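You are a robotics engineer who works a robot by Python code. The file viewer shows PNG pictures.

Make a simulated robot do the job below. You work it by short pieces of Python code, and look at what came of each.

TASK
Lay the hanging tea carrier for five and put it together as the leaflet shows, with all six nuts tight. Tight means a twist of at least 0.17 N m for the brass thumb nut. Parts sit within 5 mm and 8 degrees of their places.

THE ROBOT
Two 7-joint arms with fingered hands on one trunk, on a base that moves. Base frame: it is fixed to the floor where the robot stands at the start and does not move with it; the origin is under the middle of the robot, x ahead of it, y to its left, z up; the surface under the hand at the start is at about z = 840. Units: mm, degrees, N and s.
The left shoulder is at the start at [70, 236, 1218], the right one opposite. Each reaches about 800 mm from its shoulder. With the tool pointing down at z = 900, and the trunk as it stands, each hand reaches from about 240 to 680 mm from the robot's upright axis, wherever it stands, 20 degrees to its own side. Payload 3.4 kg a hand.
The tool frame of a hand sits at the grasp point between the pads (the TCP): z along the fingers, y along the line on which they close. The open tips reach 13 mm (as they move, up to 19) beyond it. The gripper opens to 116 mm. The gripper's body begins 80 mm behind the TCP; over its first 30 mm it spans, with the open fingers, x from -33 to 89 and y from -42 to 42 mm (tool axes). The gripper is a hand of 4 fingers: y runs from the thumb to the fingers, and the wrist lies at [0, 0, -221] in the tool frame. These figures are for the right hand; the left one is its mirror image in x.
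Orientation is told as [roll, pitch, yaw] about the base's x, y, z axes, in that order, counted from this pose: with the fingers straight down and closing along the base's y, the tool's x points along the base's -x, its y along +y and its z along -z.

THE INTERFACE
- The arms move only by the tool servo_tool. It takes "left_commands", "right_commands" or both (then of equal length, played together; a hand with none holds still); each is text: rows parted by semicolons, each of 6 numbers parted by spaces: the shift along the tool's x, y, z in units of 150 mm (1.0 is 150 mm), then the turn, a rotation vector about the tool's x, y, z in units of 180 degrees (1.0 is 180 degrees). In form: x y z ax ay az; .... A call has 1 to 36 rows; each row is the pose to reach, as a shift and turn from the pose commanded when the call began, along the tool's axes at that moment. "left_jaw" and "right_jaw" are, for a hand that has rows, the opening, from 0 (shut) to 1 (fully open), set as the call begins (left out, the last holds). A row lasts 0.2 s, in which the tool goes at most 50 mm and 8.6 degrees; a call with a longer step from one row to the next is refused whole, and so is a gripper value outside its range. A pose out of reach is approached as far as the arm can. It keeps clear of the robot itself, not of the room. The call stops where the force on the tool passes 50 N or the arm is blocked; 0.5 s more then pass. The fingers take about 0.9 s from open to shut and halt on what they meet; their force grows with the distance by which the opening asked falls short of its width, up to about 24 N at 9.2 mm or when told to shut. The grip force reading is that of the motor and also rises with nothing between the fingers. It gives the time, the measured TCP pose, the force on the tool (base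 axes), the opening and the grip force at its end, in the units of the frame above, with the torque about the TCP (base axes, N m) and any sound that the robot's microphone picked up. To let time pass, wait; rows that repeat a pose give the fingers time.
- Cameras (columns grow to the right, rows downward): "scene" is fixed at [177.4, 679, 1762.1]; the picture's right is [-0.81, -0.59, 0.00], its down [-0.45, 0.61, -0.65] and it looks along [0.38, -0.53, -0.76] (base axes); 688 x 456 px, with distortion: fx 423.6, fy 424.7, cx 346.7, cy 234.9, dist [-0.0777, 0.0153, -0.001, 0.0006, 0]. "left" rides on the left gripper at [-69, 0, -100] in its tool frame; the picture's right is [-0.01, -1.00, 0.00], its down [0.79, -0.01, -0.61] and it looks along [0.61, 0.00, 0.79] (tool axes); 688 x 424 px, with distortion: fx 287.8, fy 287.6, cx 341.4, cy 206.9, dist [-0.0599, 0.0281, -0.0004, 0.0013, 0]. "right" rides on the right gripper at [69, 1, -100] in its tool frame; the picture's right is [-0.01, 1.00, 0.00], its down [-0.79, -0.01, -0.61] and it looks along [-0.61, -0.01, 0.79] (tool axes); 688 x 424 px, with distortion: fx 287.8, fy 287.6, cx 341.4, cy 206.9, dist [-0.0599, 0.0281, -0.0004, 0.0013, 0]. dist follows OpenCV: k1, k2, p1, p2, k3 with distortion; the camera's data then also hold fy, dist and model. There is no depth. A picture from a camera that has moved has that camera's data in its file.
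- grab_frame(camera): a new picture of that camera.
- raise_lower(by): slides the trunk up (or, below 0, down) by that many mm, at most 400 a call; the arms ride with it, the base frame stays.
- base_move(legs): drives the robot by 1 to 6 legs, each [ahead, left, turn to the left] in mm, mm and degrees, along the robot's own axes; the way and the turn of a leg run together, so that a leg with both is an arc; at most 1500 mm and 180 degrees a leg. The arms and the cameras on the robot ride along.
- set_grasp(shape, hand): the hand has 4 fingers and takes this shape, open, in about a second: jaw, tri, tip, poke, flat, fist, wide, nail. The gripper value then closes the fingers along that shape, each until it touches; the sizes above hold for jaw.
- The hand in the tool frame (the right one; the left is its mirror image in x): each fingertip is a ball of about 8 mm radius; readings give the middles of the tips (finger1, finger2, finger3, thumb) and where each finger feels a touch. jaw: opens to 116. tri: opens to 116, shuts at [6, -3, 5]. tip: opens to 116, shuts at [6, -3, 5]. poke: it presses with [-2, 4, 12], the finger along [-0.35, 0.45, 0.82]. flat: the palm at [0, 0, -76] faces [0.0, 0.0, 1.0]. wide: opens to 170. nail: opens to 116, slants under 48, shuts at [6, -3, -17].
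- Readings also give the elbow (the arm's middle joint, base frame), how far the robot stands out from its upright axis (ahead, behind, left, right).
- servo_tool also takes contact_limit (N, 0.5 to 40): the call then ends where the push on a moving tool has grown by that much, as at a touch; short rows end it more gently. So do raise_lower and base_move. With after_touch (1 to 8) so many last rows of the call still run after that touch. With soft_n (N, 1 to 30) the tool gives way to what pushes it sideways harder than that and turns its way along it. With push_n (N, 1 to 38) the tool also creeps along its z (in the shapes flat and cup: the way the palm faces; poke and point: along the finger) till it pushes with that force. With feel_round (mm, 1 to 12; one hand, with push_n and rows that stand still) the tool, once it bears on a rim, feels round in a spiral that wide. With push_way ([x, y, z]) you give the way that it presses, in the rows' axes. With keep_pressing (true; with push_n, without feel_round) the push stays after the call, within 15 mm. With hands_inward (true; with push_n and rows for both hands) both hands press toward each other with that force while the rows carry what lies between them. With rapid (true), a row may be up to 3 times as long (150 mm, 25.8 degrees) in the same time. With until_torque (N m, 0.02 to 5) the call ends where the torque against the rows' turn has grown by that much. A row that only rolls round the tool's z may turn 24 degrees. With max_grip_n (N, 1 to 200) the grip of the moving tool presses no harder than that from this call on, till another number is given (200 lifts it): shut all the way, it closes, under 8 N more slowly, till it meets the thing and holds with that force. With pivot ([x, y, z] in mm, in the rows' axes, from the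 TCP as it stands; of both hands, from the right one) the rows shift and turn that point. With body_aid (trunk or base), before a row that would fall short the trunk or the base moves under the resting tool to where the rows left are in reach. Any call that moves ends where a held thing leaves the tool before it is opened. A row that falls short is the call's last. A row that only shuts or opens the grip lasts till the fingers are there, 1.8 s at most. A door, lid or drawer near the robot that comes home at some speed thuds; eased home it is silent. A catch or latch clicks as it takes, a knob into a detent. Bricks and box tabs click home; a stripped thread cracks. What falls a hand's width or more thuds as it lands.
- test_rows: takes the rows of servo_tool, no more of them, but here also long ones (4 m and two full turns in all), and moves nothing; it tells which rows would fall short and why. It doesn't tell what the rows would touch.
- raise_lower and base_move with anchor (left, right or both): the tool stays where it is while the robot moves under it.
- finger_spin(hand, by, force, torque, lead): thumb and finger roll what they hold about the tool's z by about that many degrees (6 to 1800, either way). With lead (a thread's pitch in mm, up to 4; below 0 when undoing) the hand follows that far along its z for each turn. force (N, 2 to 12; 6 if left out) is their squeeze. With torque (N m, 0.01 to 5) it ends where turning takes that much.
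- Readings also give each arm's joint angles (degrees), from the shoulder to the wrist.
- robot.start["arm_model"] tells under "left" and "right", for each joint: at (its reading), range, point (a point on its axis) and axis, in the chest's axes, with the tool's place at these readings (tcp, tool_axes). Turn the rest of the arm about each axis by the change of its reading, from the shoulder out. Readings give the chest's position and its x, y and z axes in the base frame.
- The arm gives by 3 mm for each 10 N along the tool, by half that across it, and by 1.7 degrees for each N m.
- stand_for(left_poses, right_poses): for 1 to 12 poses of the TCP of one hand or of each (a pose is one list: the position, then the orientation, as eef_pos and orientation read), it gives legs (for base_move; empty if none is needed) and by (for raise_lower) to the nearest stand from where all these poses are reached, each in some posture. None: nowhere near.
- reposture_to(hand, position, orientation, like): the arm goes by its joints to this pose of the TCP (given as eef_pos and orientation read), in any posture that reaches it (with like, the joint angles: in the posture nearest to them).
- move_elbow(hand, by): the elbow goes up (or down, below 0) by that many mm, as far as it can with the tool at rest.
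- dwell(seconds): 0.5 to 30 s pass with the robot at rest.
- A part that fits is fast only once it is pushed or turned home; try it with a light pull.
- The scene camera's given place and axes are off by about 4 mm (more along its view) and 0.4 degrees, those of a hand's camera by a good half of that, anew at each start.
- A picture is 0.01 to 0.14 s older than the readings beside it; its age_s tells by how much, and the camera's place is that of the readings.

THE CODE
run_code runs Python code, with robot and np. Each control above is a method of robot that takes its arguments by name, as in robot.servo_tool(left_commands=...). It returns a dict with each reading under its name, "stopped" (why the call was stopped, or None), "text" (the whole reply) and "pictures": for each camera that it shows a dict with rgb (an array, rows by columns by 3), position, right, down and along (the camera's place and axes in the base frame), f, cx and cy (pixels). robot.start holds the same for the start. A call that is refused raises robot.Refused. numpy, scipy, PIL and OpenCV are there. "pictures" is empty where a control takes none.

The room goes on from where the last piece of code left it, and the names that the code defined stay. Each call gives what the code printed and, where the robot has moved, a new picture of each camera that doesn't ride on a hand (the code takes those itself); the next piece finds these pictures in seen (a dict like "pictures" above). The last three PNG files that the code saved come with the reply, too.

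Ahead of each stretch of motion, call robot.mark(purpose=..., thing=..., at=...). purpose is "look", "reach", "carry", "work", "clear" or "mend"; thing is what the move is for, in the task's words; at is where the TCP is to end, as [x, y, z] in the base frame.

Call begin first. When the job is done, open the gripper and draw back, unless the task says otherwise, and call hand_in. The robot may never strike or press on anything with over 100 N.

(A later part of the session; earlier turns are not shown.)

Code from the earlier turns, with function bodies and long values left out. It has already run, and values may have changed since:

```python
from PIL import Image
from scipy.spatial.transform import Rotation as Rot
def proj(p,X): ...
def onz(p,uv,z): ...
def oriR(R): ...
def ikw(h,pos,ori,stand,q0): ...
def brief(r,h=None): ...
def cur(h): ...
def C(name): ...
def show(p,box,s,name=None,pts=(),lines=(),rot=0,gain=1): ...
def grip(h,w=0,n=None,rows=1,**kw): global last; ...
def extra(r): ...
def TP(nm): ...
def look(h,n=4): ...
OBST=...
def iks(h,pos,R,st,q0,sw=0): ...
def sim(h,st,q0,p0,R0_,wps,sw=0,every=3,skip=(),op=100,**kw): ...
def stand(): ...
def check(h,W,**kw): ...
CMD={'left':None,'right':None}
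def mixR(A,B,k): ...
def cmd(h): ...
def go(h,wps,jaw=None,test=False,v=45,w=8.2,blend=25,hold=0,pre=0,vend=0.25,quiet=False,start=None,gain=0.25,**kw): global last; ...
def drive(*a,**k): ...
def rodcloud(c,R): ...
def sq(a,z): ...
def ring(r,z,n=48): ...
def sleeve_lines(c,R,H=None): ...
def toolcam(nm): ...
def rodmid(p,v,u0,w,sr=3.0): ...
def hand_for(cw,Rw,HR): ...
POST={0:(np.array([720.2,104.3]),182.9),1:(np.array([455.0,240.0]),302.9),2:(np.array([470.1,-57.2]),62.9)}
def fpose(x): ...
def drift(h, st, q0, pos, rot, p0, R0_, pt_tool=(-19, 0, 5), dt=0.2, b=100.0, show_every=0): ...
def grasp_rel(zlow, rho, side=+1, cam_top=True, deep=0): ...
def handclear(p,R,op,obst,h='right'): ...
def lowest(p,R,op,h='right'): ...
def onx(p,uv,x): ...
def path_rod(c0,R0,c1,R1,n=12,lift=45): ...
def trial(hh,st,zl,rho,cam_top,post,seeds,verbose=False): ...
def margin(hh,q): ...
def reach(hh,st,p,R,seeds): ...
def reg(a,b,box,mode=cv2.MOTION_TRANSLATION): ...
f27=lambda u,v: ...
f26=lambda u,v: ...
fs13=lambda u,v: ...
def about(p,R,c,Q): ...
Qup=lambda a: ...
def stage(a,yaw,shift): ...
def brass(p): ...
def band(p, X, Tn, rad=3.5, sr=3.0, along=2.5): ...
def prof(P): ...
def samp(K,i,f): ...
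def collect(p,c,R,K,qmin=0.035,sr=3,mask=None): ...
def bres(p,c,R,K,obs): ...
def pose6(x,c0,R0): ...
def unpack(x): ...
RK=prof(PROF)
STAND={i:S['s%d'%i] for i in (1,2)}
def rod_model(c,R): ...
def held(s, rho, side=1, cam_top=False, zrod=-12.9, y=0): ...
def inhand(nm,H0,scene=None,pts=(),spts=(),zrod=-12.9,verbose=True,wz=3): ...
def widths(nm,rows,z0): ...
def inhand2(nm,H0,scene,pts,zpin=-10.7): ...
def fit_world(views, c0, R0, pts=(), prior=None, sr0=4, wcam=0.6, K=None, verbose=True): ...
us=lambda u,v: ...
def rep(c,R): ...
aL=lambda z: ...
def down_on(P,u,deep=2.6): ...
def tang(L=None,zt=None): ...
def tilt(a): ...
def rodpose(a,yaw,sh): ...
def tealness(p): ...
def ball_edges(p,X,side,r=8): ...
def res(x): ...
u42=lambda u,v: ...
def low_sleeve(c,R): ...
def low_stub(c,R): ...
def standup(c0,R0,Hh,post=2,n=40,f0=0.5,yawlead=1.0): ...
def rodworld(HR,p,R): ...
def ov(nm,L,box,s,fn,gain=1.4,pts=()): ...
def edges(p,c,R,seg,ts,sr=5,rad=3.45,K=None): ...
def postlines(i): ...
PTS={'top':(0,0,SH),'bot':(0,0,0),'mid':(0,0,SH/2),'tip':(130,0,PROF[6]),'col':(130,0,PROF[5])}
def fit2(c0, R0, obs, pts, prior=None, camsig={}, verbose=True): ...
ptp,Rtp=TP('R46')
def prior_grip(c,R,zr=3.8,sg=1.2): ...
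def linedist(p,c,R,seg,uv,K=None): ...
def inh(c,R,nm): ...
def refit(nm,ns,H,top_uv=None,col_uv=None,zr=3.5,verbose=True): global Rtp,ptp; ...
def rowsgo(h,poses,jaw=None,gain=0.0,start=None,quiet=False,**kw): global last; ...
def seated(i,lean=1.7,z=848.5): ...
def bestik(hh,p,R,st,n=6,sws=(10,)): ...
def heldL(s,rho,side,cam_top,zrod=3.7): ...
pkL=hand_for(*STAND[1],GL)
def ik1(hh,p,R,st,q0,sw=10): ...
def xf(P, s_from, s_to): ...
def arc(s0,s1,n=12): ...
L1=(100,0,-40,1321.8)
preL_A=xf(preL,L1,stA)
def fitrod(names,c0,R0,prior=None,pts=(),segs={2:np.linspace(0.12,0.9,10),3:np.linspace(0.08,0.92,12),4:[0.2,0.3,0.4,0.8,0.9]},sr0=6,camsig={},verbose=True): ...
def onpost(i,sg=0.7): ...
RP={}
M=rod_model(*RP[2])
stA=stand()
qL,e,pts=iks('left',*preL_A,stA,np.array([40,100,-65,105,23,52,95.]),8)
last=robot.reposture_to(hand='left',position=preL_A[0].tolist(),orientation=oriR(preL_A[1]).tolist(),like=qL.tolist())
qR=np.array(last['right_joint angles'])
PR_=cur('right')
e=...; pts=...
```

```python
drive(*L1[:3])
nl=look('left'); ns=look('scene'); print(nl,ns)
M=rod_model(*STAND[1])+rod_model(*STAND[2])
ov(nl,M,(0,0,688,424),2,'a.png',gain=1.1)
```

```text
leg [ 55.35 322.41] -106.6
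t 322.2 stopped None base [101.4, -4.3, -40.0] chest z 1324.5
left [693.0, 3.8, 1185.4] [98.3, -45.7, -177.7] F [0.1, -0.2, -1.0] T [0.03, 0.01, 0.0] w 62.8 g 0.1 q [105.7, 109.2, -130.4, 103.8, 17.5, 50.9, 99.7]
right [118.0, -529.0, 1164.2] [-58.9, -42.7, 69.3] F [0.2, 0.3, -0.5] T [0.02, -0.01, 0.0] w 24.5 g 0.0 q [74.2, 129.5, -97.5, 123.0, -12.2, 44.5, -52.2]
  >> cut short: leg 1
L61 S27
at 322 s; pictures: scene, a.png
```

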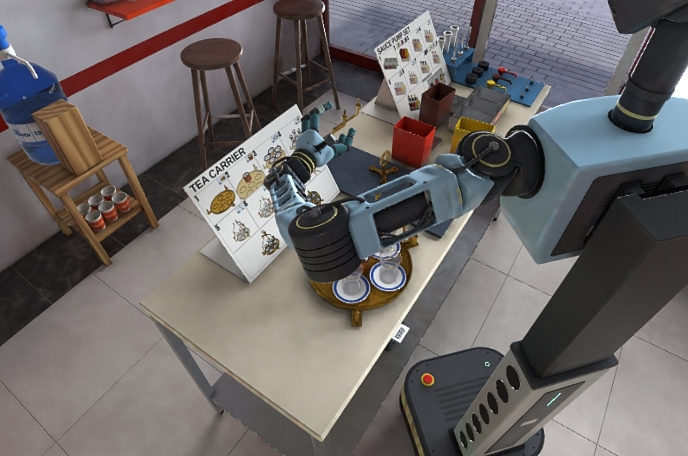

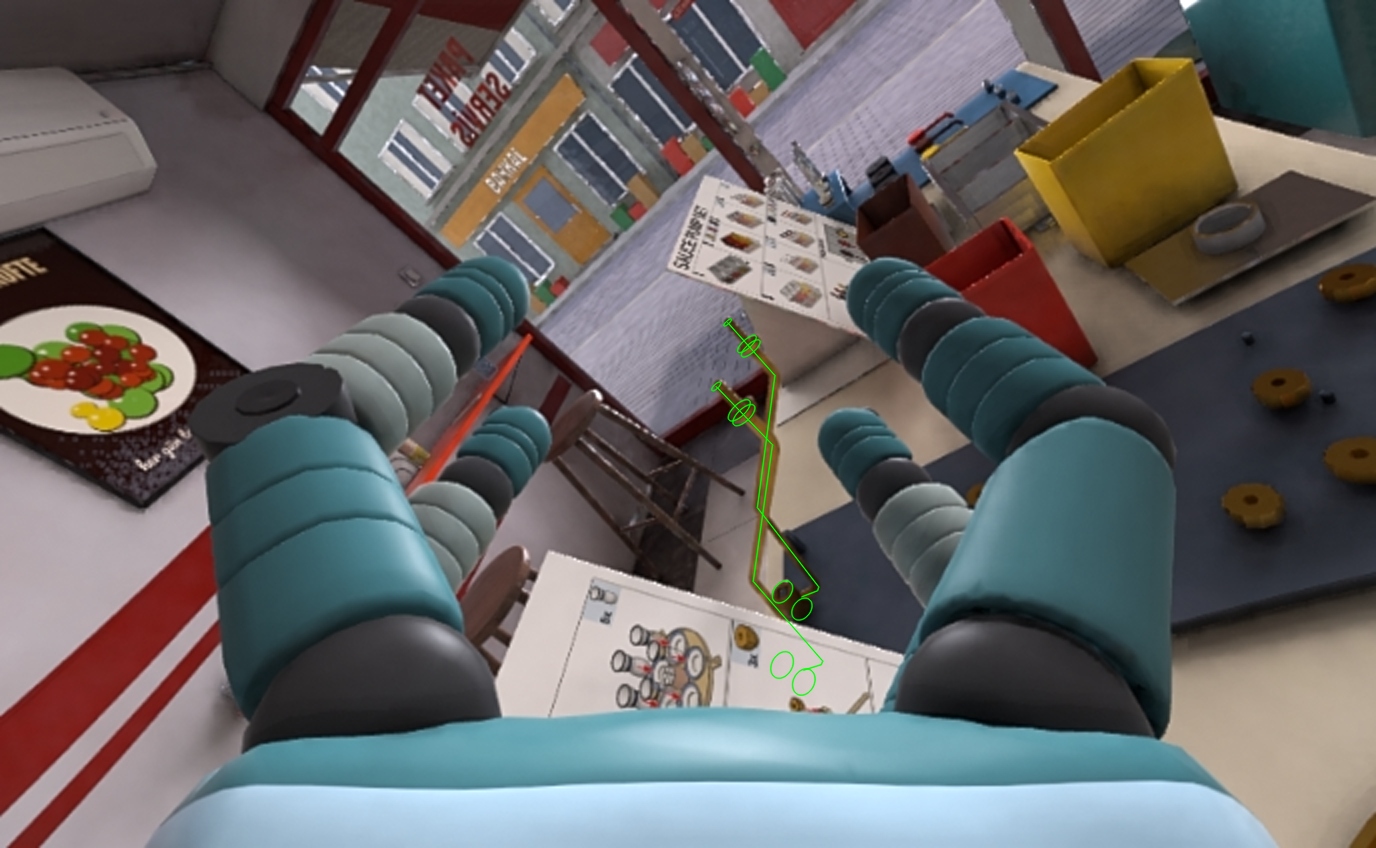

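```python
print(last['text'][-400:])
h='left'
ov(nl,M,(330,140,430,320),5,'a.png',gain=1.5)
st=stand(); q=np.array(last['left_joint angles'])
pre=(pkL[0]-pkL[1][:,2]*42,pkL[1]); print(pre[0],pkL[0])
q1=sim(h,st,q,*cur(h),[pre],sw=10,every=1,op=34)
sim(h,st,q1,*pre,[pkL],sw=10,every=1,op=34,skip=('rod1',))
check(h,[pre,pkL])
lp=C(nl); ov(nl,[OBST['leaf1'][::3],],(0,0,688,424),2,'b.png')
```

```text
8], [19.2, -20.5, 4.8]]
right_joint angles: [74.2, 129.5, -97.5, 123.0, -12.2, 44.5, -52.2]
right_elbow: [-259.9, -308.7, 1364.0]
trunk travel left (down, up): [-832.0, 108.0]
robot x, y, heading: [101.4, -4.3, -40.0]
stands out: [493.0, 263.0, 596.0, 580.0]
chest position: [99.6, -4.9, 1324.5]
chest axes: [[0.7648, -0.6443, -0.0001], [0.6443, 0.7648, -0.0002], [0.0002, 0.0, 1.0]]
cut short: leg 1
[ 784.68  -95.6  1043.26] [ 790.76 -136.94 1047.55]
0 [ 700.   -3. 1175.] -178 [ 113.  108. -138.  102.   17.   51.   99.] e 0.0 sw 10 [ 437.  369. 1280.] [(114, 'P2', 'prox'), (143, 'rod1', 'dist')]
1 [ 713.  -18. 1155.] -178 [ 116.  100. -147.   97.   27.   53.   90.] e 0.0 sw 17 [ 468.  351. 1290.] [(118, 'P2', 'cam'), (119, 'rod1', 'dist')]
2 [ 732.  -38. 1125.] -178 [-18.  77. -10.  88.  21.  52.  93.] e 0.1 sw 11 [ 481.  331. 1253.] [(89, 'rod1', 'dist'), (109, 'leaf1', 'wrist')]
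3 [ 751.  -59. 1096.] -178 [ 10.  73. -39.  78.  21.  54.  92.] e 0.0 sw 10 [ 501.  302. 1232.] [(68, 'rod1', 'dist'), (79, 'leaf1', 'wrist')]
4 [ 769.  -78. 1068.] -178 [ 26.  66. -56.  67.  22.  57.  91.] e 0.0 sw 10 [ 517.  268. 1214.] [(47, 'rod1', 'dist'), (50, 'leaf1', 'wrist')]
5 [ 780.  -90. 1051.] -178 [ 33.  61. -64.  58.  23.  60.  91.] e 0.0 sw 10 [ 526.  243. 1202.] [(32, 'leaf1', 'wrist'), (37, 'rod1', 'dist')]
6 [ 785.  -96. 1043.] -178 [ 35.  58. -64.  54.  22.  61.  92.] e 0.0 sw 9 [ 527.  231. 1195.] [(24, 'leaf1', 'wrist'), (30, 'leaf1s', 'wrist')]
0 [ 786. -108. 1045.] -178 [ 38.  57. -69.  53.  24.  61.  91.] e 0.0 sw 10 [ 532.  223. 1197.] [(23, 'leaf1', 'wrist'), (29, 'leaf1s', 'wrist')]
1 [ 789. -128. 1047.] -178 [ 42.  55. -73.  52.  26.  59.  90.] e 0.0 sw 10 [ 537.  209. 1198.] [(22, 'leaf1', 'wrist'), (28, 'leaf1s', 'wrist')]
2 [ 791. -137. 1048.] -178 [ 43.  54. -73.  51.  26.  59.  90.] e 0.1 sw 9 [ 538.  204. 1197.] [(22, 'leaf1', 'wrist'), (28, 'leaf1s', 'wrist')]
at 322 s; pictures: scene, a.png, b.png
```

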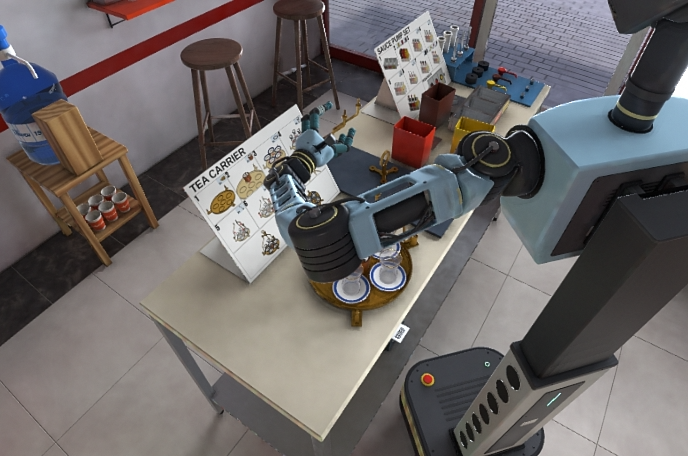

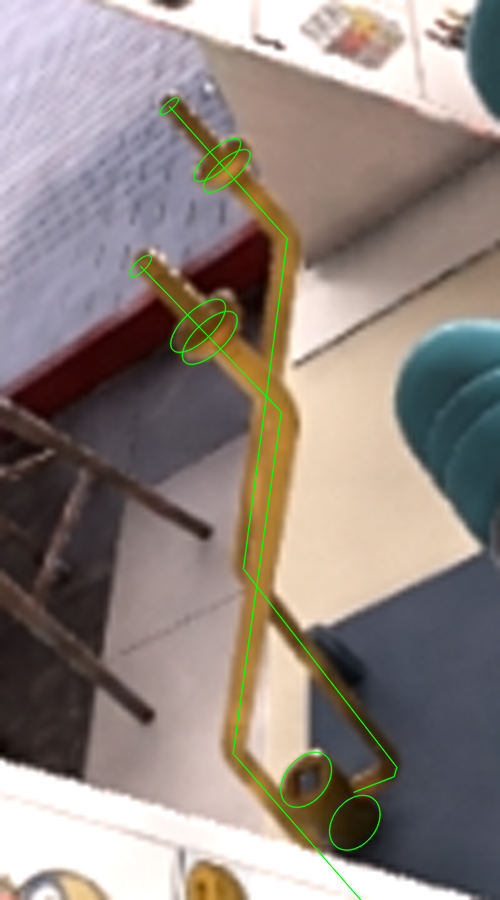

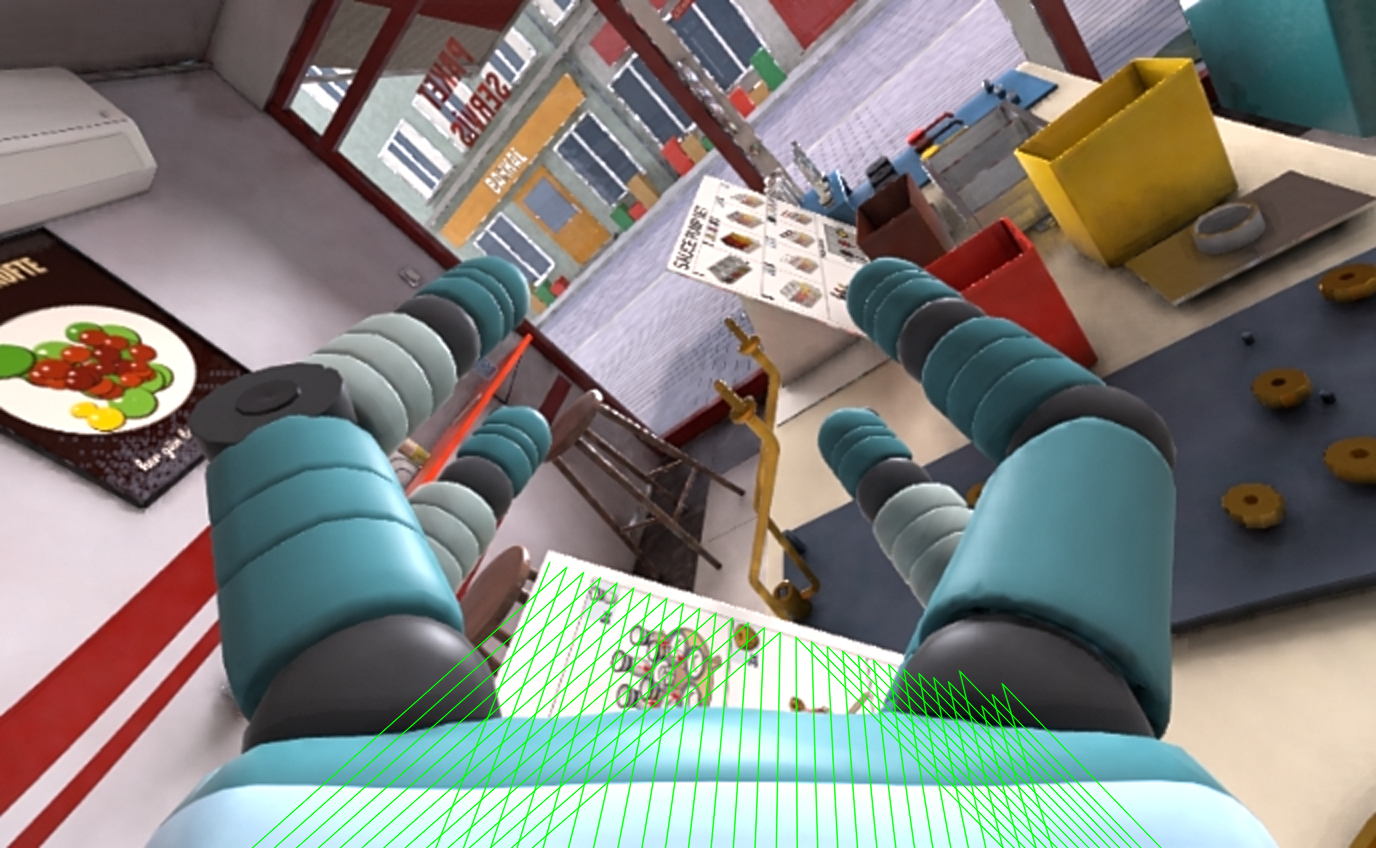

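```python
a=show(C('S26'),(285,95,315,125),16,None); b=show(C('S26'),(325,180,355,210),16,None); c_=show(C('L61'),(260,262,290,292),16,None)
Image.fromarray(np.hstack([a,b,c_])).save('a.png')
print(proj(C('S26'),np.array([[903,-97,1105.],[758,-103,845],[742,317,845],[892,321,1103]])),proj(C('L61'),np.array([903,-97,1105.])))
```

```text
[[297.02 104.46]
 [339.86 191.72]
 [249.34 283.69]
 [182.91 188.13]] [277.18 273.67]
at 322 s; pictures: a.png
```

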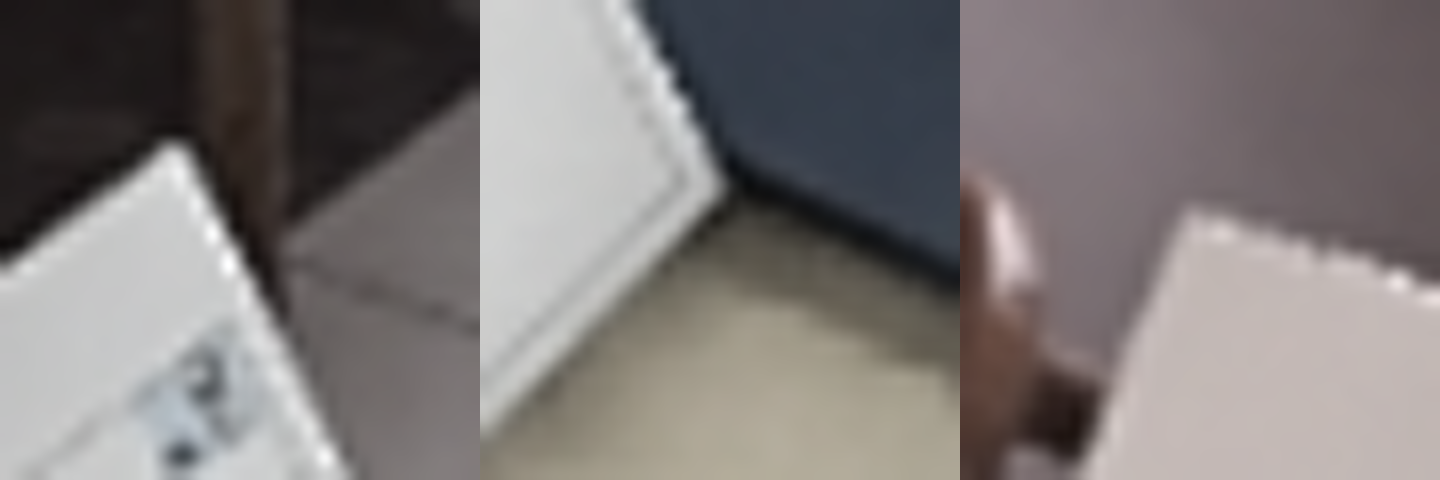

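```python
r=go(h,[pre],jaw=34,v=35)
nl=look('left'); print(nl,last['left_elbow'])
M=rod_model(*STAND[1])+rod_model(*STAND[2])
ov(nl,M,(0,0,688,424),2,'a.png',gain=1.1)
```

```text
t 324.4 stopped None base [101.3, -4.3, -40.0] chest z 1324.4
left [784.7, -94.7, 1042.5] [98.3, -45.7, -177.8] F [0.2, -0.3, -0.5] T [-0.02, -0.01, 0.01] w 34.8 g 0.0 q [64.7, 57.2, -119.9, 53.2, 57.2, 71.3, 80.0]
  err [ 0.02  0.9  -0.76]
L62 [559.9, 203.7, 1242.3]
at 324 s; pictures: scene, a.png
```

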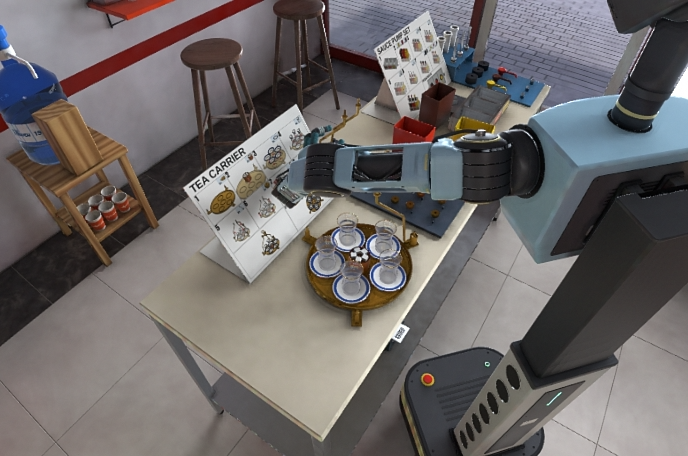

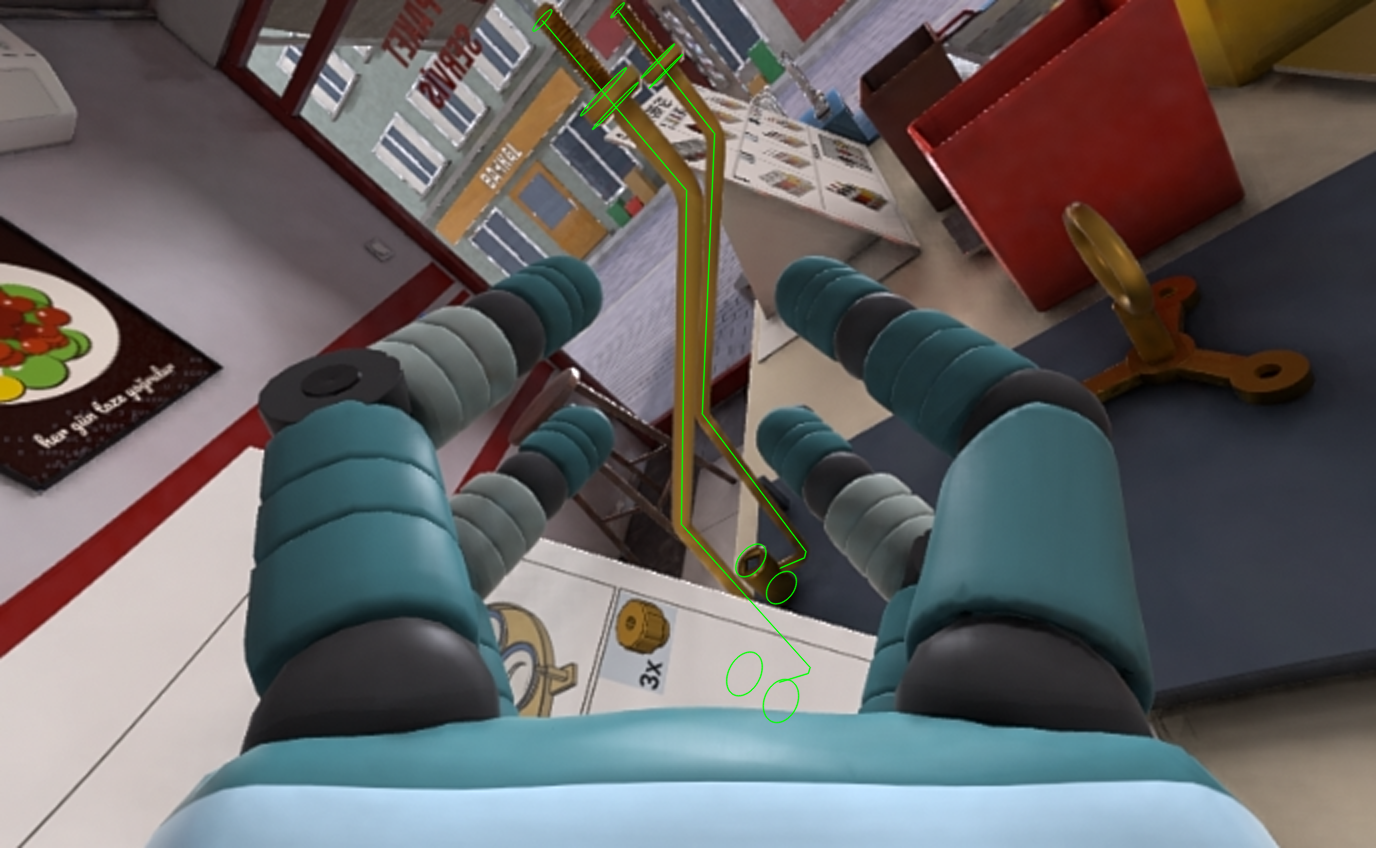

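```python
ns=look('scene')
a=show(C('L62'),(255,0,375,120),7,None,gain=1.5); b=show(C('L62'),(310,190,410,310),7,None,gain=1.5)
Image.fromarray(np.hstack([a,b])).save('a.png')
c,R=STAND[1]
E=edges(C('L62'),c,R,4,[0.15,0.22,0.3,0.37,0.72,0.8,0.88,0.93],sr=5,rad=3.05)+edges(C('L62'),c,R,3,np.linspace(0.06,0.92,16),sr=4)+edges(C('L62'),c,R,2,np.linspace(0.6,0.92,6),sr=4)
for e in E: print(e[0],round(e[1],2),e[2].round(1),e[3].round(1),round(e[4],3),round(e[5]))
show(C('L62'),(255,0,410,310),4,'b.png',pts=[e[2] for e in E]+[e[3] for e in E],gain=1.4)
```

```text
4 0.15 [329.2  86.5] [339.9  77.4] 1.111 21
4 0.22 [324.6  80.9] [335.5  71.7] 1.125 27
4 0.3 [319.2  74.4] [330.1  65.2] 1.107 38
4 0.37 [314.2  68.9] [325.3  59.5] 1.121 49
4 0.72 [290.4  37.6] [301.4  28.2] 1.066 41
4 0.8 [284.1  30.5] [293.2  22.8] 0.879 31
4 0.88 [277.8  23.2] [287.   15.4] 0.877 30
4 0.93 [273.9  18.5] [283.1  10.7] 0.865 23
3 0.06 [335.3 254.8] [344.6 254.9] 1.006 48
3 0.12 [335.4 248. ] [345.3 248.2] 1.049 53
3 0.17 [335.7 241. ] [345.6 241.2] 1.027 45
3 0.23 [335.6 233.7] [346.1 233.9] 1.067 53
3 0.29 [335.7 226.1] [346.2 226.3] 1.044 42
3 0.35 [335.8 218.1] [346.6 218.3] 1.05 39
3 0.4 [335.9 209.8] [346.6 209.9] 1.017 47
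3 0.46 [336.5 201.1] [347.6 201.2] 1.031 15
3 0.52 [336.7 191.9] [347.5 192.1] 0.98 19
3 0.58 [337.2 182.3] [348.5 182.5] 1.002 16
3 0.63 [337.5 172.3] [348.6 172.5] 0.96 16
3 0.69 [337.5 161.7] [348.4 161.9] 0.92 21
3 0.75 [337.5 150.7] [349.4 150.9] 0.98 36
3 0.81 [337.6 139. ] [350.1 139.2] 1.003 29
3 0.86 [338.3 126.8] [350.4 127. ] 0.946 38
3 0.92 [338.4 113.9] [351.1 114.1] 0.967 25
2 0.6 [366. 297.] [372.7 290.9] 1.092 87
2 0.66 [361.3 292.5] [367.1 287.3] 0.923 50
2 0.73 [357.4 287.1] [363.  282.1] 0.876 31
2 0.79 [351.8 282.9] [358.5 276.9] 1.036 34
2 0.86 [348.  276.9] [353.9 271.6] 0.897 24
2 0.92 [342.3 272.3] [349.2 266.1] 1.041 37
at 324 s; pictures: a.png, b.png
```

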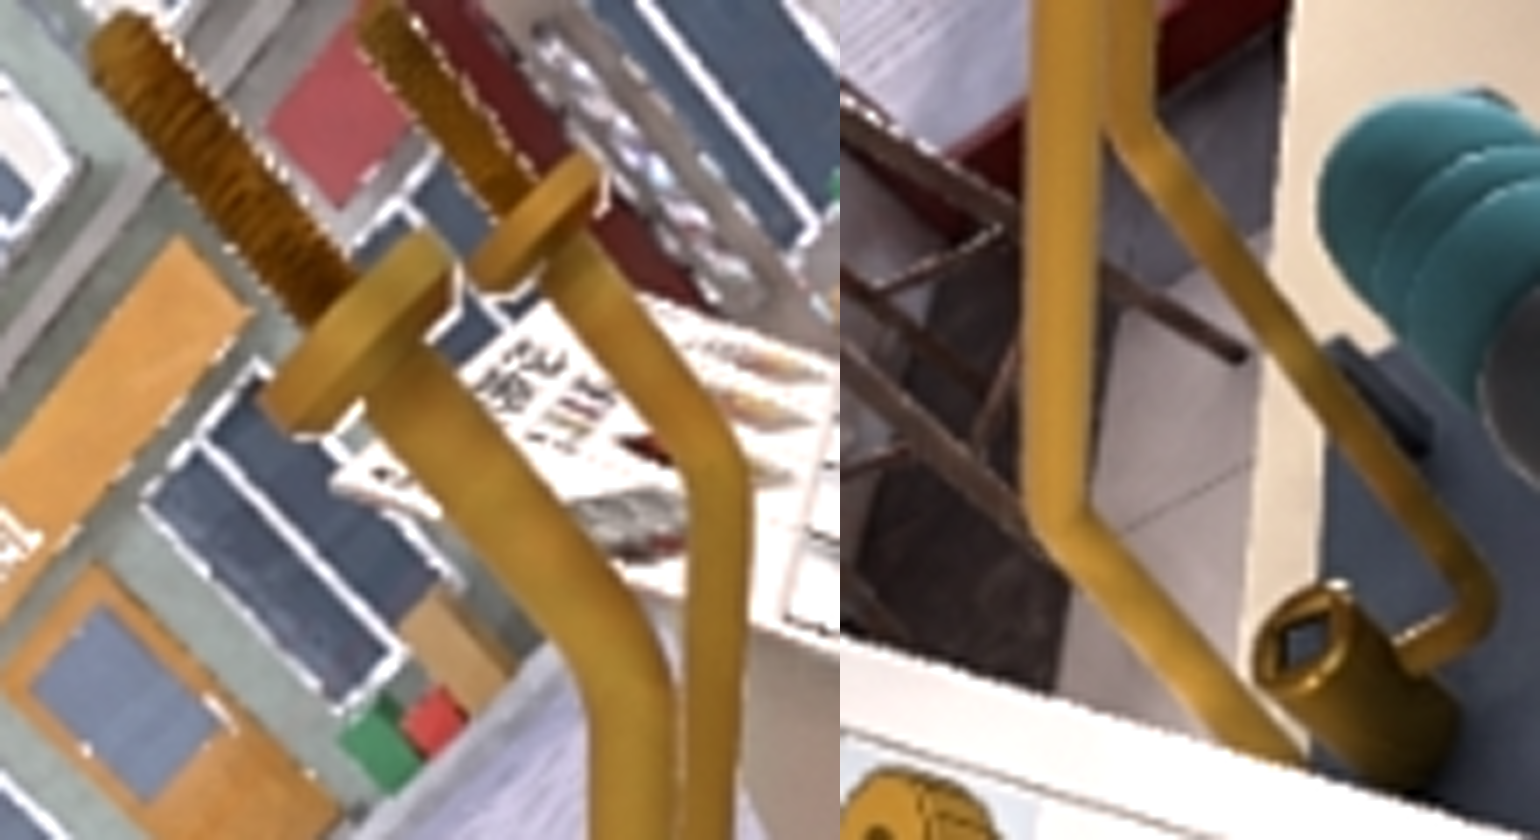

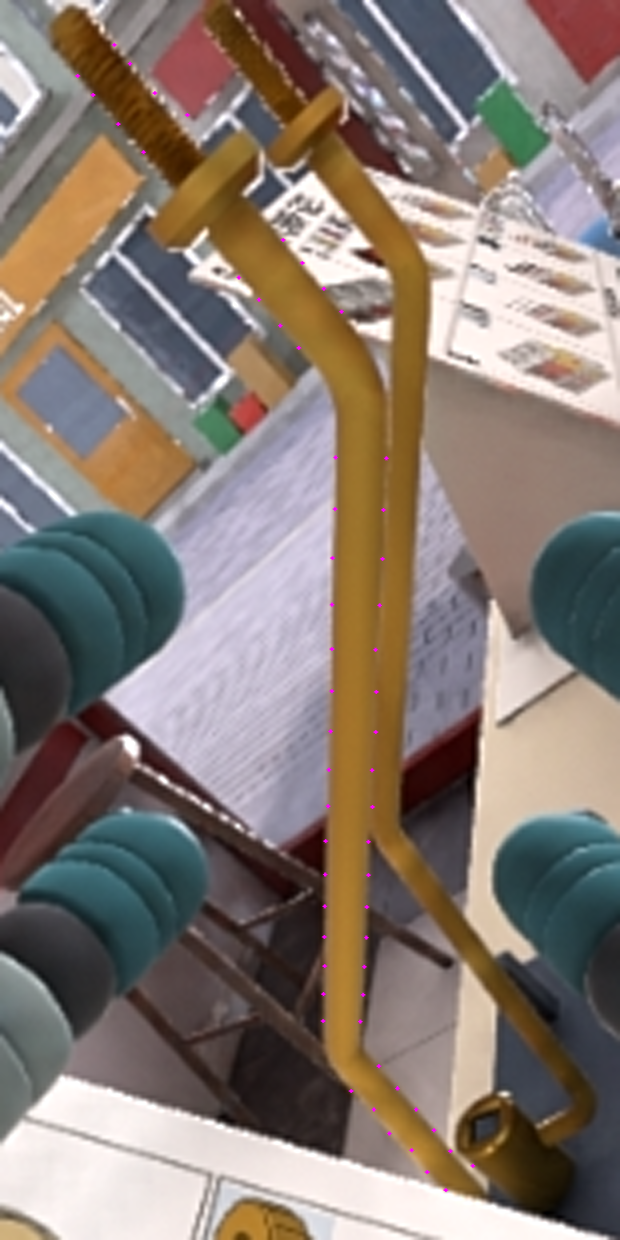

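```python
obs=[('L62',e[0],(e[2]+e[3])/2,0.5) for e in E if not(e[0]==4 and 0.7<e[1]<0.75)]
obs+=[('L61',e[0],(e[2]+e[3])/2,0.5) for e in edges(C('L61'),c,R,4,[0.2,0.3,0.8],sr=2.5,rad=3.3)+edges(C('L61'),c,R,3,[0.05,0.1,0.15],sr=2.5)]
obs+=[(ns,e[0],(e[2]+e[3])/2,0.5) for e in edges(C('S26'),c,R,3,np.linspace(0.3,0.9,6),sr=1.5) if False]
pts=[('L62','tip',np.array([270.7,4.85]),0.9),('L62','col',np.array([306.3,46.7]),0.5),('L61','tip',np.array([358.8,192.0]),0.7),('L61','col',np.array([371.0,205.2]),0.5)]
pri=lambda c_,R_:np.r_[(c_-STAND[1][0])/[1.5,1.5,1.0],np.degrees(Rot.from_matrix(R_@STAND[1][1].T).as_rotvec())/0.8]
for P_ in (pri,None):
    c1,R1=fit2(c,R,obs,pts,P_); 
    Hh=inh(c1,R1,'L62'); a,b=Hh[0]+Hh[1]@RK[3],Hh[0]+Hh[1]@RK[4]; print('slant in tool',[(a+(b-a)*(x-a[0])/(b[0]-a[0])).round(1) for x in (-19,19)],'s',abs(a[0]).round(1))
Hh=inh(*STAND[1],'L62'); a,b=Hh[0]+Hh[1]@RK[3],Hh[0]+Hh[1]@RK[4]; print('old',[(a+(b-a)*(x-a[0])/(b[0]-a[0])).round(1) for x in (-19,19)])
c1,R1=fit2(c,R,obs,pts,pri); print(fit2.r.fun.round(1)); print(last['left_fingertips'],TP('L62')[0],cur(h)[0])
```

```text
rms 0.6 bot [ 909.7 -135.7  853.4] +- [0.6 1.  0.6] z_rod [-2.2  0.7] dir 182.6 +- [0.5 0.1 0.7] cam [ 0.1  0.3 -0.7 -0.2 -0.4  0.2]
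slant in tool [array([-19. ,  -0.8,  44.8]), array([19. , -0.4, 45.1])] s 95.2
rms 0.57 bot [ 909.8 -136.4  853.9] +- [0.6 1.4 0.8] z_rod [-2.3  1.5] dir 183.6 +- [1.3 0.2 2.1] cam [ 0.2  0.4 -0.6 -0.2 -0.4  0.6]
slant in tool [array([-19. ,  -0.7,  44.7]), array([19. , -0.2, 44.9])] s 94.8
old [array([-19. ,   0.1,  47.3]), array([19. ,  0.2, 47.2])]
rms 0.6 bot [ 909.7 -135.7  853.4] +- [0.6 1.  0.6] z_rod [-2.2  0.7] dir 182.6 +- [0.5 0.1 0.7] cam [ 0.1  0.3 -0.7 -0.2 -0.4  0.2]
[-0.5 -0.2 -0.2 -0.5 -0.3 -0.4 -0.4 -0.8 -0.4 -0.2 -0.2 -0.4 -0.3 -0.7  0.5  0.1  0.8  0.7 -0.   0.4  0.5  0.7  0.8  1.5 -0.6  0.5 -0.7  0.4 -0.5
 -0.6  0.3  0.7  0.   0.   0.1  1.1  1.3 -1.   0.5 -0.   0.4  0.9  0.6  0.3  0.7 -1.3 -0.3 -0.9  0.4  0.   0.2  1.4 -0.6 -0.7 -0.  -0.   0.   0.
 -0.  -0.  -0. ]
[[-19.0, 24.9, 5.0], [19.0, 24.6, 4.6], [19.0, -25.0, 5.1], [-18.9, -24.6, 5.3]] [ 785.46  -94.05 1042.09] [ 784.7  -94.7 1042.5]
at 324 s; pictures: none, as the robot has not moved
```

```python
GL=heldL(95,-8,1,True,3.9)
cm=(c1+STAND[1][0])/2; Rm=mixR(R1,STAND[1][1],0.4); cm=c1+0.4*(STAND[1][0]-c1)
g=hand_for(cm,Rm,GL); off=cur(h)[0]-TP('L62')[0]; print(g[0],off)
r=go(h,[(g[0]+0.5*off,g[1])],v=14,contact_limit=4)
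nl=look('left'); print(nl)
c,R=c1,R1
E2=edges(C(nl),c,R,4,[0.15,0.22,0.3,0.37],sr=6,rad=3.4)+edges(C(nl),c,R,3,np.linspace(0.06,0.9,16),sr=5)+edges(C(nl),c,R,2,np.linspace(0.4,0.92,8),sr=4)
for e in E2: print(e[0],round(e[1],2),e[2].round(1),e[3].round(1),round(e[4],3),round(e[5]))
p=C(nl); show(p,(200,0,480,370),4,'b.png',pts=[e[2] for e in E2]+[e[3] for e in E2],gain=1.4,lines=[proj(p,l) for l in rod_model(c,R)])
```

```text
[ 791.69 -135.43 1045.52] [-0.76 -0.65  0.41]
t 326.7 stopped None base [101.3, -4.3, -40.0] chest z 1324.4
left [793.2, -138.2, 1045.1] [98.8, -45.6, -178.1] F [0.0, -0.1, -0.4] T [0.02, 0.01, 0.06] w 34.8 g 0.1 q [64.7, 51.6, -117.7, 49.1, 57.8, 68.2, 80.8]
  err [ 1.89 -2.45 -0.63]
L63
4 0.15 [325.1 113.1] [339.2 100.9] 0.971 64
4 0.22 [318.6 105.7] [332.7  93.5] 0.954 31
4 0.3 [310.9  97.1] [325.4  84.5] 0.972 65
4 0.37 [304.5  89. ] [318.7  76.6] 0.945 42
3 0.06 [334.7 305.2] [346.3 305.5] 1.035 35
3 0.12 [335.1 298.6] [346.4 298.9] 0.983 31
3 0.17 [335.  291.6] [346.6 291.9] 0.984 32
3 0.23 [335.1 284.2] [347.  284.5] 0.983 37
3 0.28 [335.1 276.4] [348.7 276.8] 1.094 25
3 0.34 [335.2 268.2] [347.7 268.5] 0.978 30
3 0.4 [335.3 259.5] [348.3 259.9] 0.997 35
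3 0.45 [335.5 250.2] [349.6 250.7] 1.042 33
3 0.51 [335.3 240.4] [350.4 240.9] 1.084 26
3 0.56 [335.6 230.1] [349.6 230.5] 0.975 25
3 0.62 [335.5 219. ] [350.5 219.5] 1.012 30
3 0.68 [336.3 207.2] [351.3 207.7] 0.98 26
3 0.73 [336.5 194.7] [351.8 195.1] 0.968 33
3 0.79 [336.6 181.2] [352.7 181.7] 0.984 37
3 0.84 [336.6 166.9] [353.3 167.4] 0.986 52
3 0.9 [337.1 151.5] [353.8 152. ] 0.952 45
2 0.4 [386.7 361.8] [393.3 355. ] 0.995 10
2 0.47 [384.2 354. ] [391.  346.9] 1.007 9
2 0.55 [374.9 352.7] [381.  346.4] 0.878 28
2 0.62 [369.3 347.3] [375.9 340.5] 0.94 77
2 0.7 [363.4 341.6] [370.2 334.7] 0.942 61
2 0.77 [357.3 335.8] [364.2 328.6] 0.942 60
2 0.85 [351.3 329.3] [358.  322.4] 0.905 38
2 0.92 [344.9 322.7] [351.6 315.8] 0.887 35
at 327 s; pictures: scene, b.png
```

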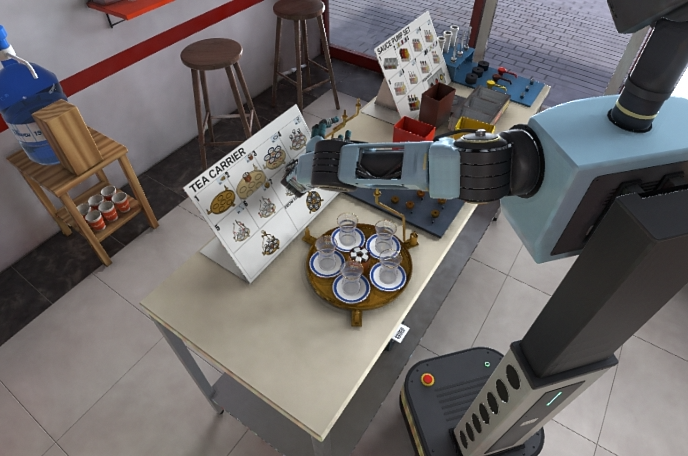

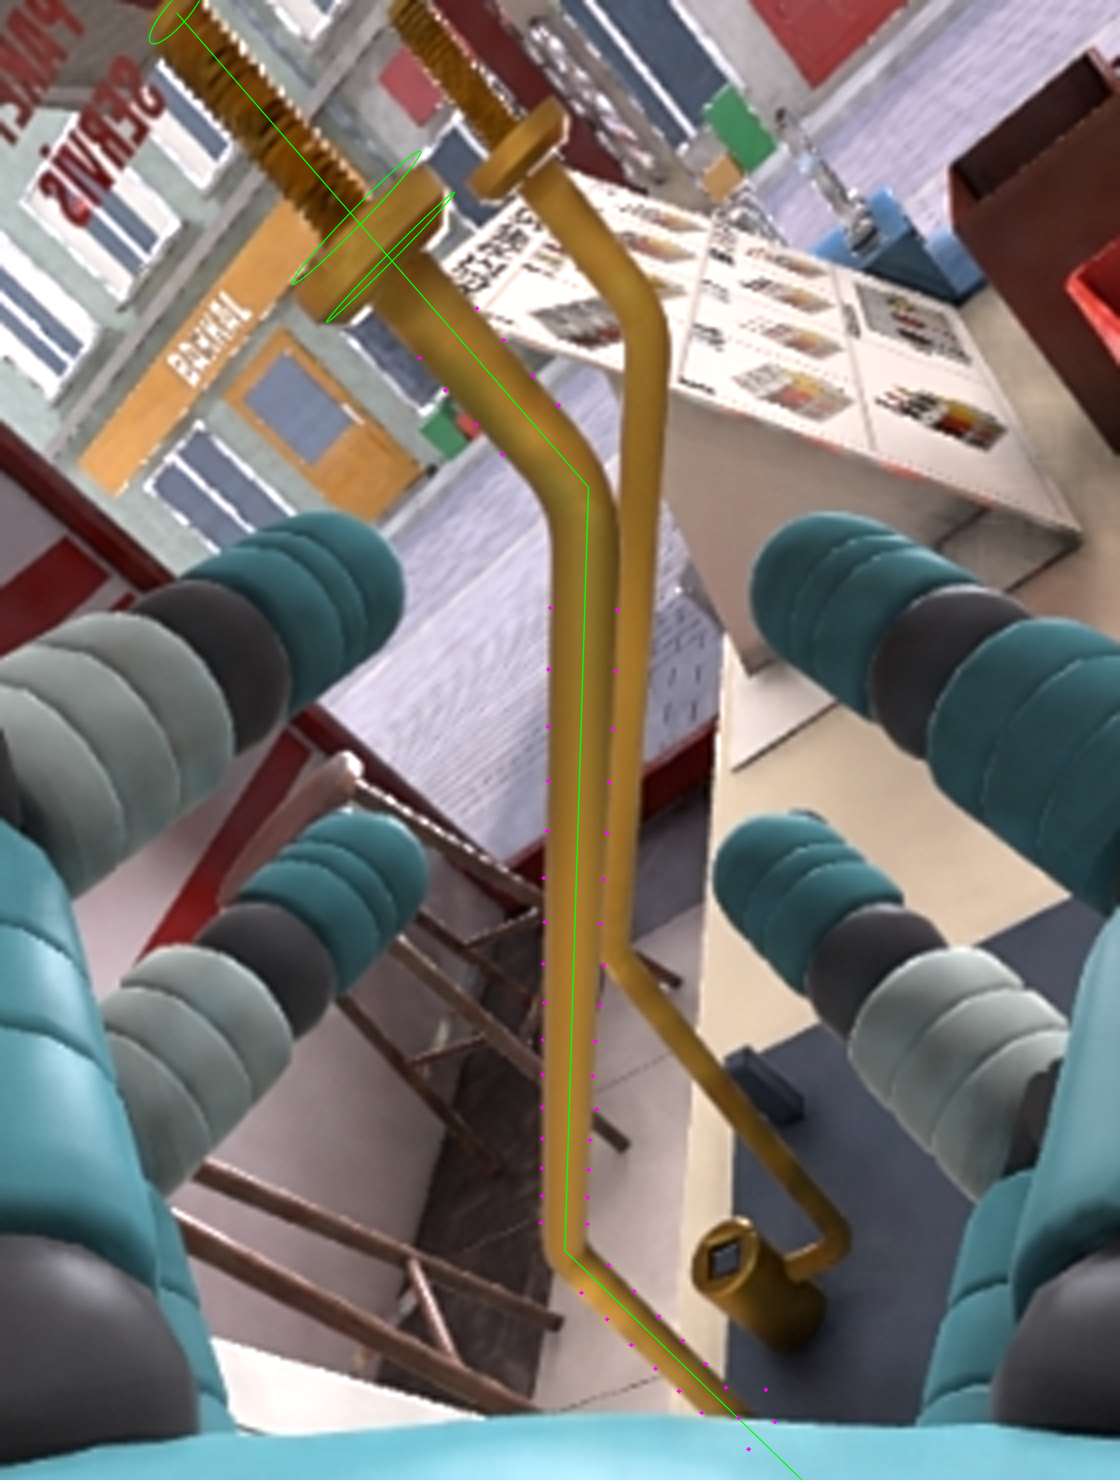

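```python
obs2=obs+[('L63',e[0],(e[2]+e[3])/2,0.5) for e in E2 if e[4]<1.03 and e[5]>24 and not(e[0]==2 and e[1]<0.6)]
pts2=pts+[('L63','col',np.array([293.4,60.7]),0.7)]
def slant(c,R,nm):
    Hh=inh(c,R,nm); a,b=Hh[0]+Hh[1]@RK[3],Hh[0]+Hh[1]@RK[4]; print('slant in tool',[(a+(b-a)*(x-a[0])/(b[0]-a[0])).round(1) for x in (-19,19)],'s',abs(a[0]).round(1))
for P_ in (None,pri):
    c2,R2=fit2(c1,R1,obs2,pts2,P_,camsig={'L61':0.8,'L62':0.4,'L63':0.4}); slant(c2,R2,'L63')
slant(*STAND[1],'L63'); print(TP('L63')[0],cur(h)[0],cmd(h)[0])
```

```text
rms 0.54 bot [ 910.4 -136.4  853.6] +- [0.5 0.9 0.4] z_rod [-2.4  0.7] dir 181.9 +- [0.9 0.1 1.4] cam [ 0.6  0.7 -1.1  0.1 -0.3  0.1 -0.2  0.1  0.1]
slant in tool [array([-19. ,  -0.7,   0.2]), array([19. , -0.3,  0.7])] s 93.4
rms 0.56 bot [ 910.2 -136.1  853.3] +- [0.4 0.7 0.4] z_rod [-2.3  0.7] dir 182.3 +- [0.5 0.1 0.7] cam [ 0.4  0.6 -1.   0.1 -0.3  0.  -0.2  0.1  0. ]
slant in tool [array([-19. ,  -0.8,   0.8]), array([19. , -0.4,  1.1])] s 93.5
slant in tool [array([-19. ,   0.2,   3.6]), array([19. ,  0.2,  3.4])] s 94.6
[ 793.02 -137.12 1045.04] [ 793.2 -138.2 1045.1] [ 791.78 -136.36 1045.57]
at 327 s; pictures: none, as the robot has not moved
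```

```python
pc,Rc=cmd(h)
r=rowsgo(h,[(pc+Rc@[0,-0.5,-1.6],Rc)]*2,jaw=14)
nl=look('left'); print(nl); slant(c2,R2,nl); print(last['left_fingertips'])
E3=edges(C(nl),c2,R2,4,[0.15,0.22,0.3,0.37],sr=6,rad=3.4)+edges(C(nl),c2,R2,3,np.linspace(0.06,0.5,9),sr=5)+edges(C(nl),c2,R2,2,np.linspace(0.65,0.92,5),sr=4)
print([round(linedist(C(nl),c2,R2,e[0],(e[2]+e[3])/2),1) for e in E3])
p=C(nl); show(p,(200,0,480,370),3,'b.png',gain=1.4,lines=[proj(p,l) for l in rod_model(c2,R2)])
```

```text
t 327.7 stopped None base [101.3, -4.3, -40.0] chest z 1324.4
left [790.6, -136.0, 1044.5] [98.8, -45.6, -178.0] F [0.4, -0.3, 0.8] T [0.02, 0.0, -0.01] w 15.2 g 0.0 q [64.6, 51.9, -117.7, 49.5, 57.8, 68.3, 80.6]
  err [-0.6  -1.12 -0.55]
L64
slant in tool [array([-19. ,   0.6,   2.6]), array([19. ,  1. ,  2.9])] s 94.3
[[-19.5, 14.3, 3.5], [19.2, 12.5, 2.9], [19.2, -14.1, 4.1], [-19.5, -12.5, 4.1]]
[np.float64(2.3), np.float64(2.3), np.float64(2.4), np.float64(2.2), np.float64(1.3), np.float64(1.1), np.float64(1.3), np.float64(1.2), np.float64(1.1), np.float64(1.3), np.float64(1.6), np.float64(1.4), np.float64(1.6), np.float64(1.2), np.float64(1.3), np.float64(1.4), np.float64(1.6), np.float64(1.8)]
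at 328 s; pictures: scene, b.png
```

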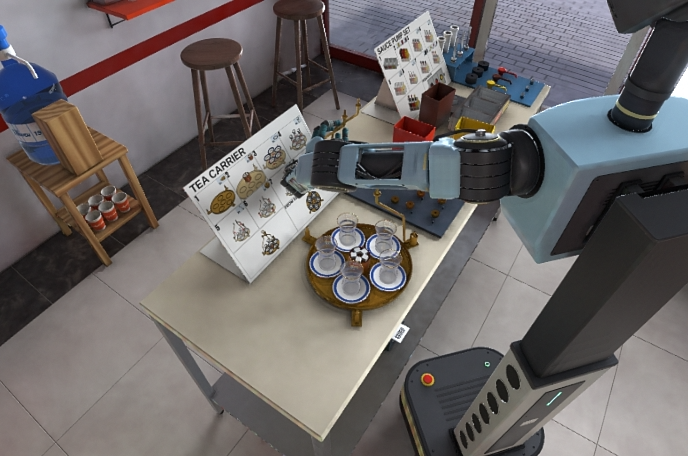

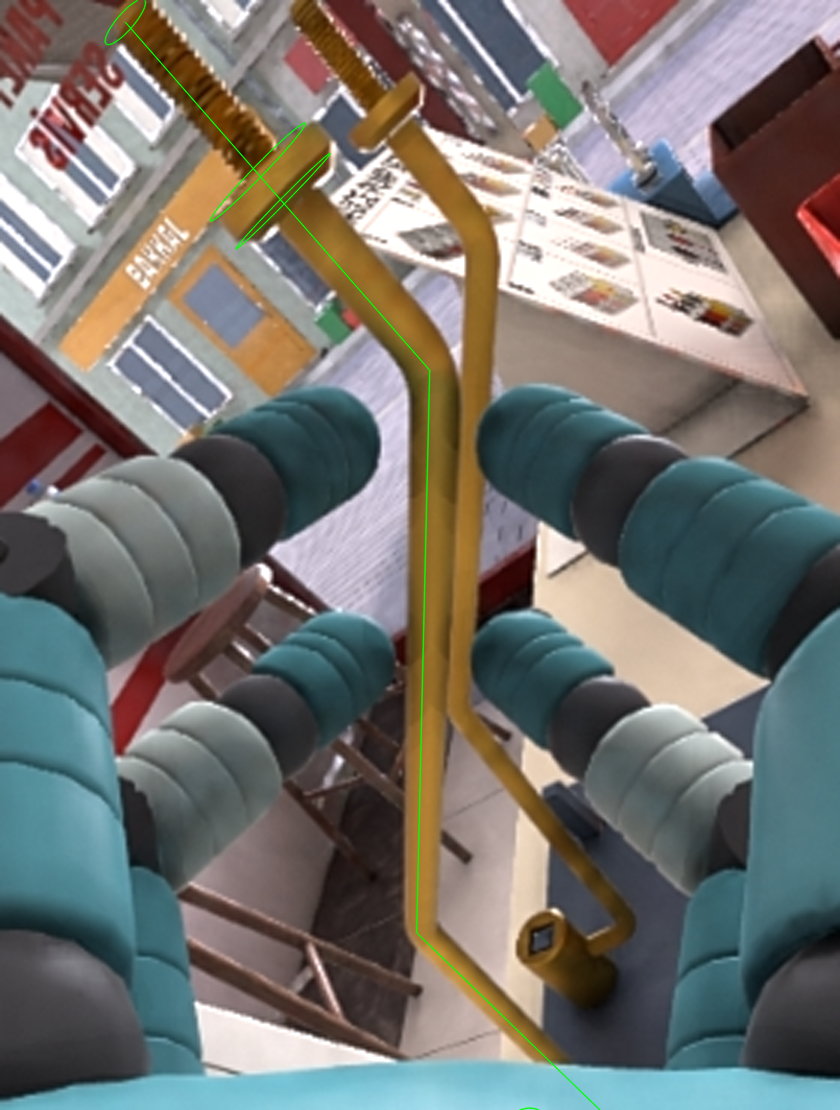

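```python
r=grip(h,0,n=16,rows=2); print(tang())
nl=look('left'); print(nl)
def held_fit(nm,H,ns=None,zr=3.6,pts=(),verbose=True,s2=(0.62,0.92),s3=(0.06,0.52),extra_obs=()):
    global ptp,Rtp
    ptp,Rtp=TP(nm); cw,Rw=rodworld(H,ptp,Rtp); p=C(nm)
    for it in range(3):
        sr=(7,3,2)[it]
        E=edges(p,cw,Rw,4,np.linspace(0.12,0.38,6),sr=sr*1.5,rad=3.4)+edges(p,cw,Rw,4,np.linspace(0.72,0.9,4),sr=sr*1.5,rad=2.8)+edges(p,cw,Rw,3,np.linspace(*s3,12),sr=sr)+edges(p,cw,Rw,2,np.linspace(*s2,7),sr=sr)
        obs=[(nm,e[0],(e[2]+e[3])/2,0.5) for e in E if e[5]>15 and 0.86<e[4]<1.06]+list(extra_obs)
        if ns: obs+=[(ns,e[0],(e[2]+e[3])/2,0.4) for e in edges(C(ns),cw,Rw,2,np.linspace(0.15,0.85,9),sr=2.5 if it==0 else 1.2) if 0.8<e[4]<1.25 and e[5]>12]
        cw,Rw=fit2(cw,Rw,obs,list(pts),lambda c,R:prior_grip(c,R,zr,1.5),verbose=verbose and it==2)
    print(len(obs),end=' '); slant(cw,Rw,nm)
    return cw,Rw
cw,Rw=held_fit(nl,inh(c2,R2,'L64')); HL=inh(cw,Rw,nl)
p=C(nl); show(p,(200,0,480,370),3,'b.png',gain=1.4,lines=[proj(p,l) for l in rod_model(cw,Rw)])
```

```text
t 328.9 stopped None base [101.3, -4.3, -40.0] chest z 1324.4
left [790.6, -136.0, 1044.5] [98.8, -45.5, -178.2] F [0.0, -0.1, 0.9] T [-0.01, -0.03, 0.0] w 4.3 g 16.0 q [64.6, 51.9, -117.7, 49.5, 57.8, 68.2, 80.6]
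  tips [[-19.2, 9.0, 3.9], [18.3, 8.6, 3.6], [19.3, -7.9, 3.8], [-19.1, -6.9, 3.6]] {'left_touch': [[-18.8, 3.7, 5.0], [19.1, 4.0, 4.5], [18.8, -3.2, 4.4], [-19.0, -2.8, 4.9]]}
[(12, 4), (11, 10), (7, -6), (18, 1)]
L65
rms 0.34 bot [ 910.  -137.3  852.9] +- [1.3 1.6 0.7] z_rod [-2.3  0.9] dir 182.7 +- [1.1 0.3 1.4] cam [-0.  0. -0.]
26 slant in tool [array([-19. ,   0.1,   3.7]), array([19. ,  0.4,  3.9])] s 94.5
at 329 s; pictures: scene, b.png
```

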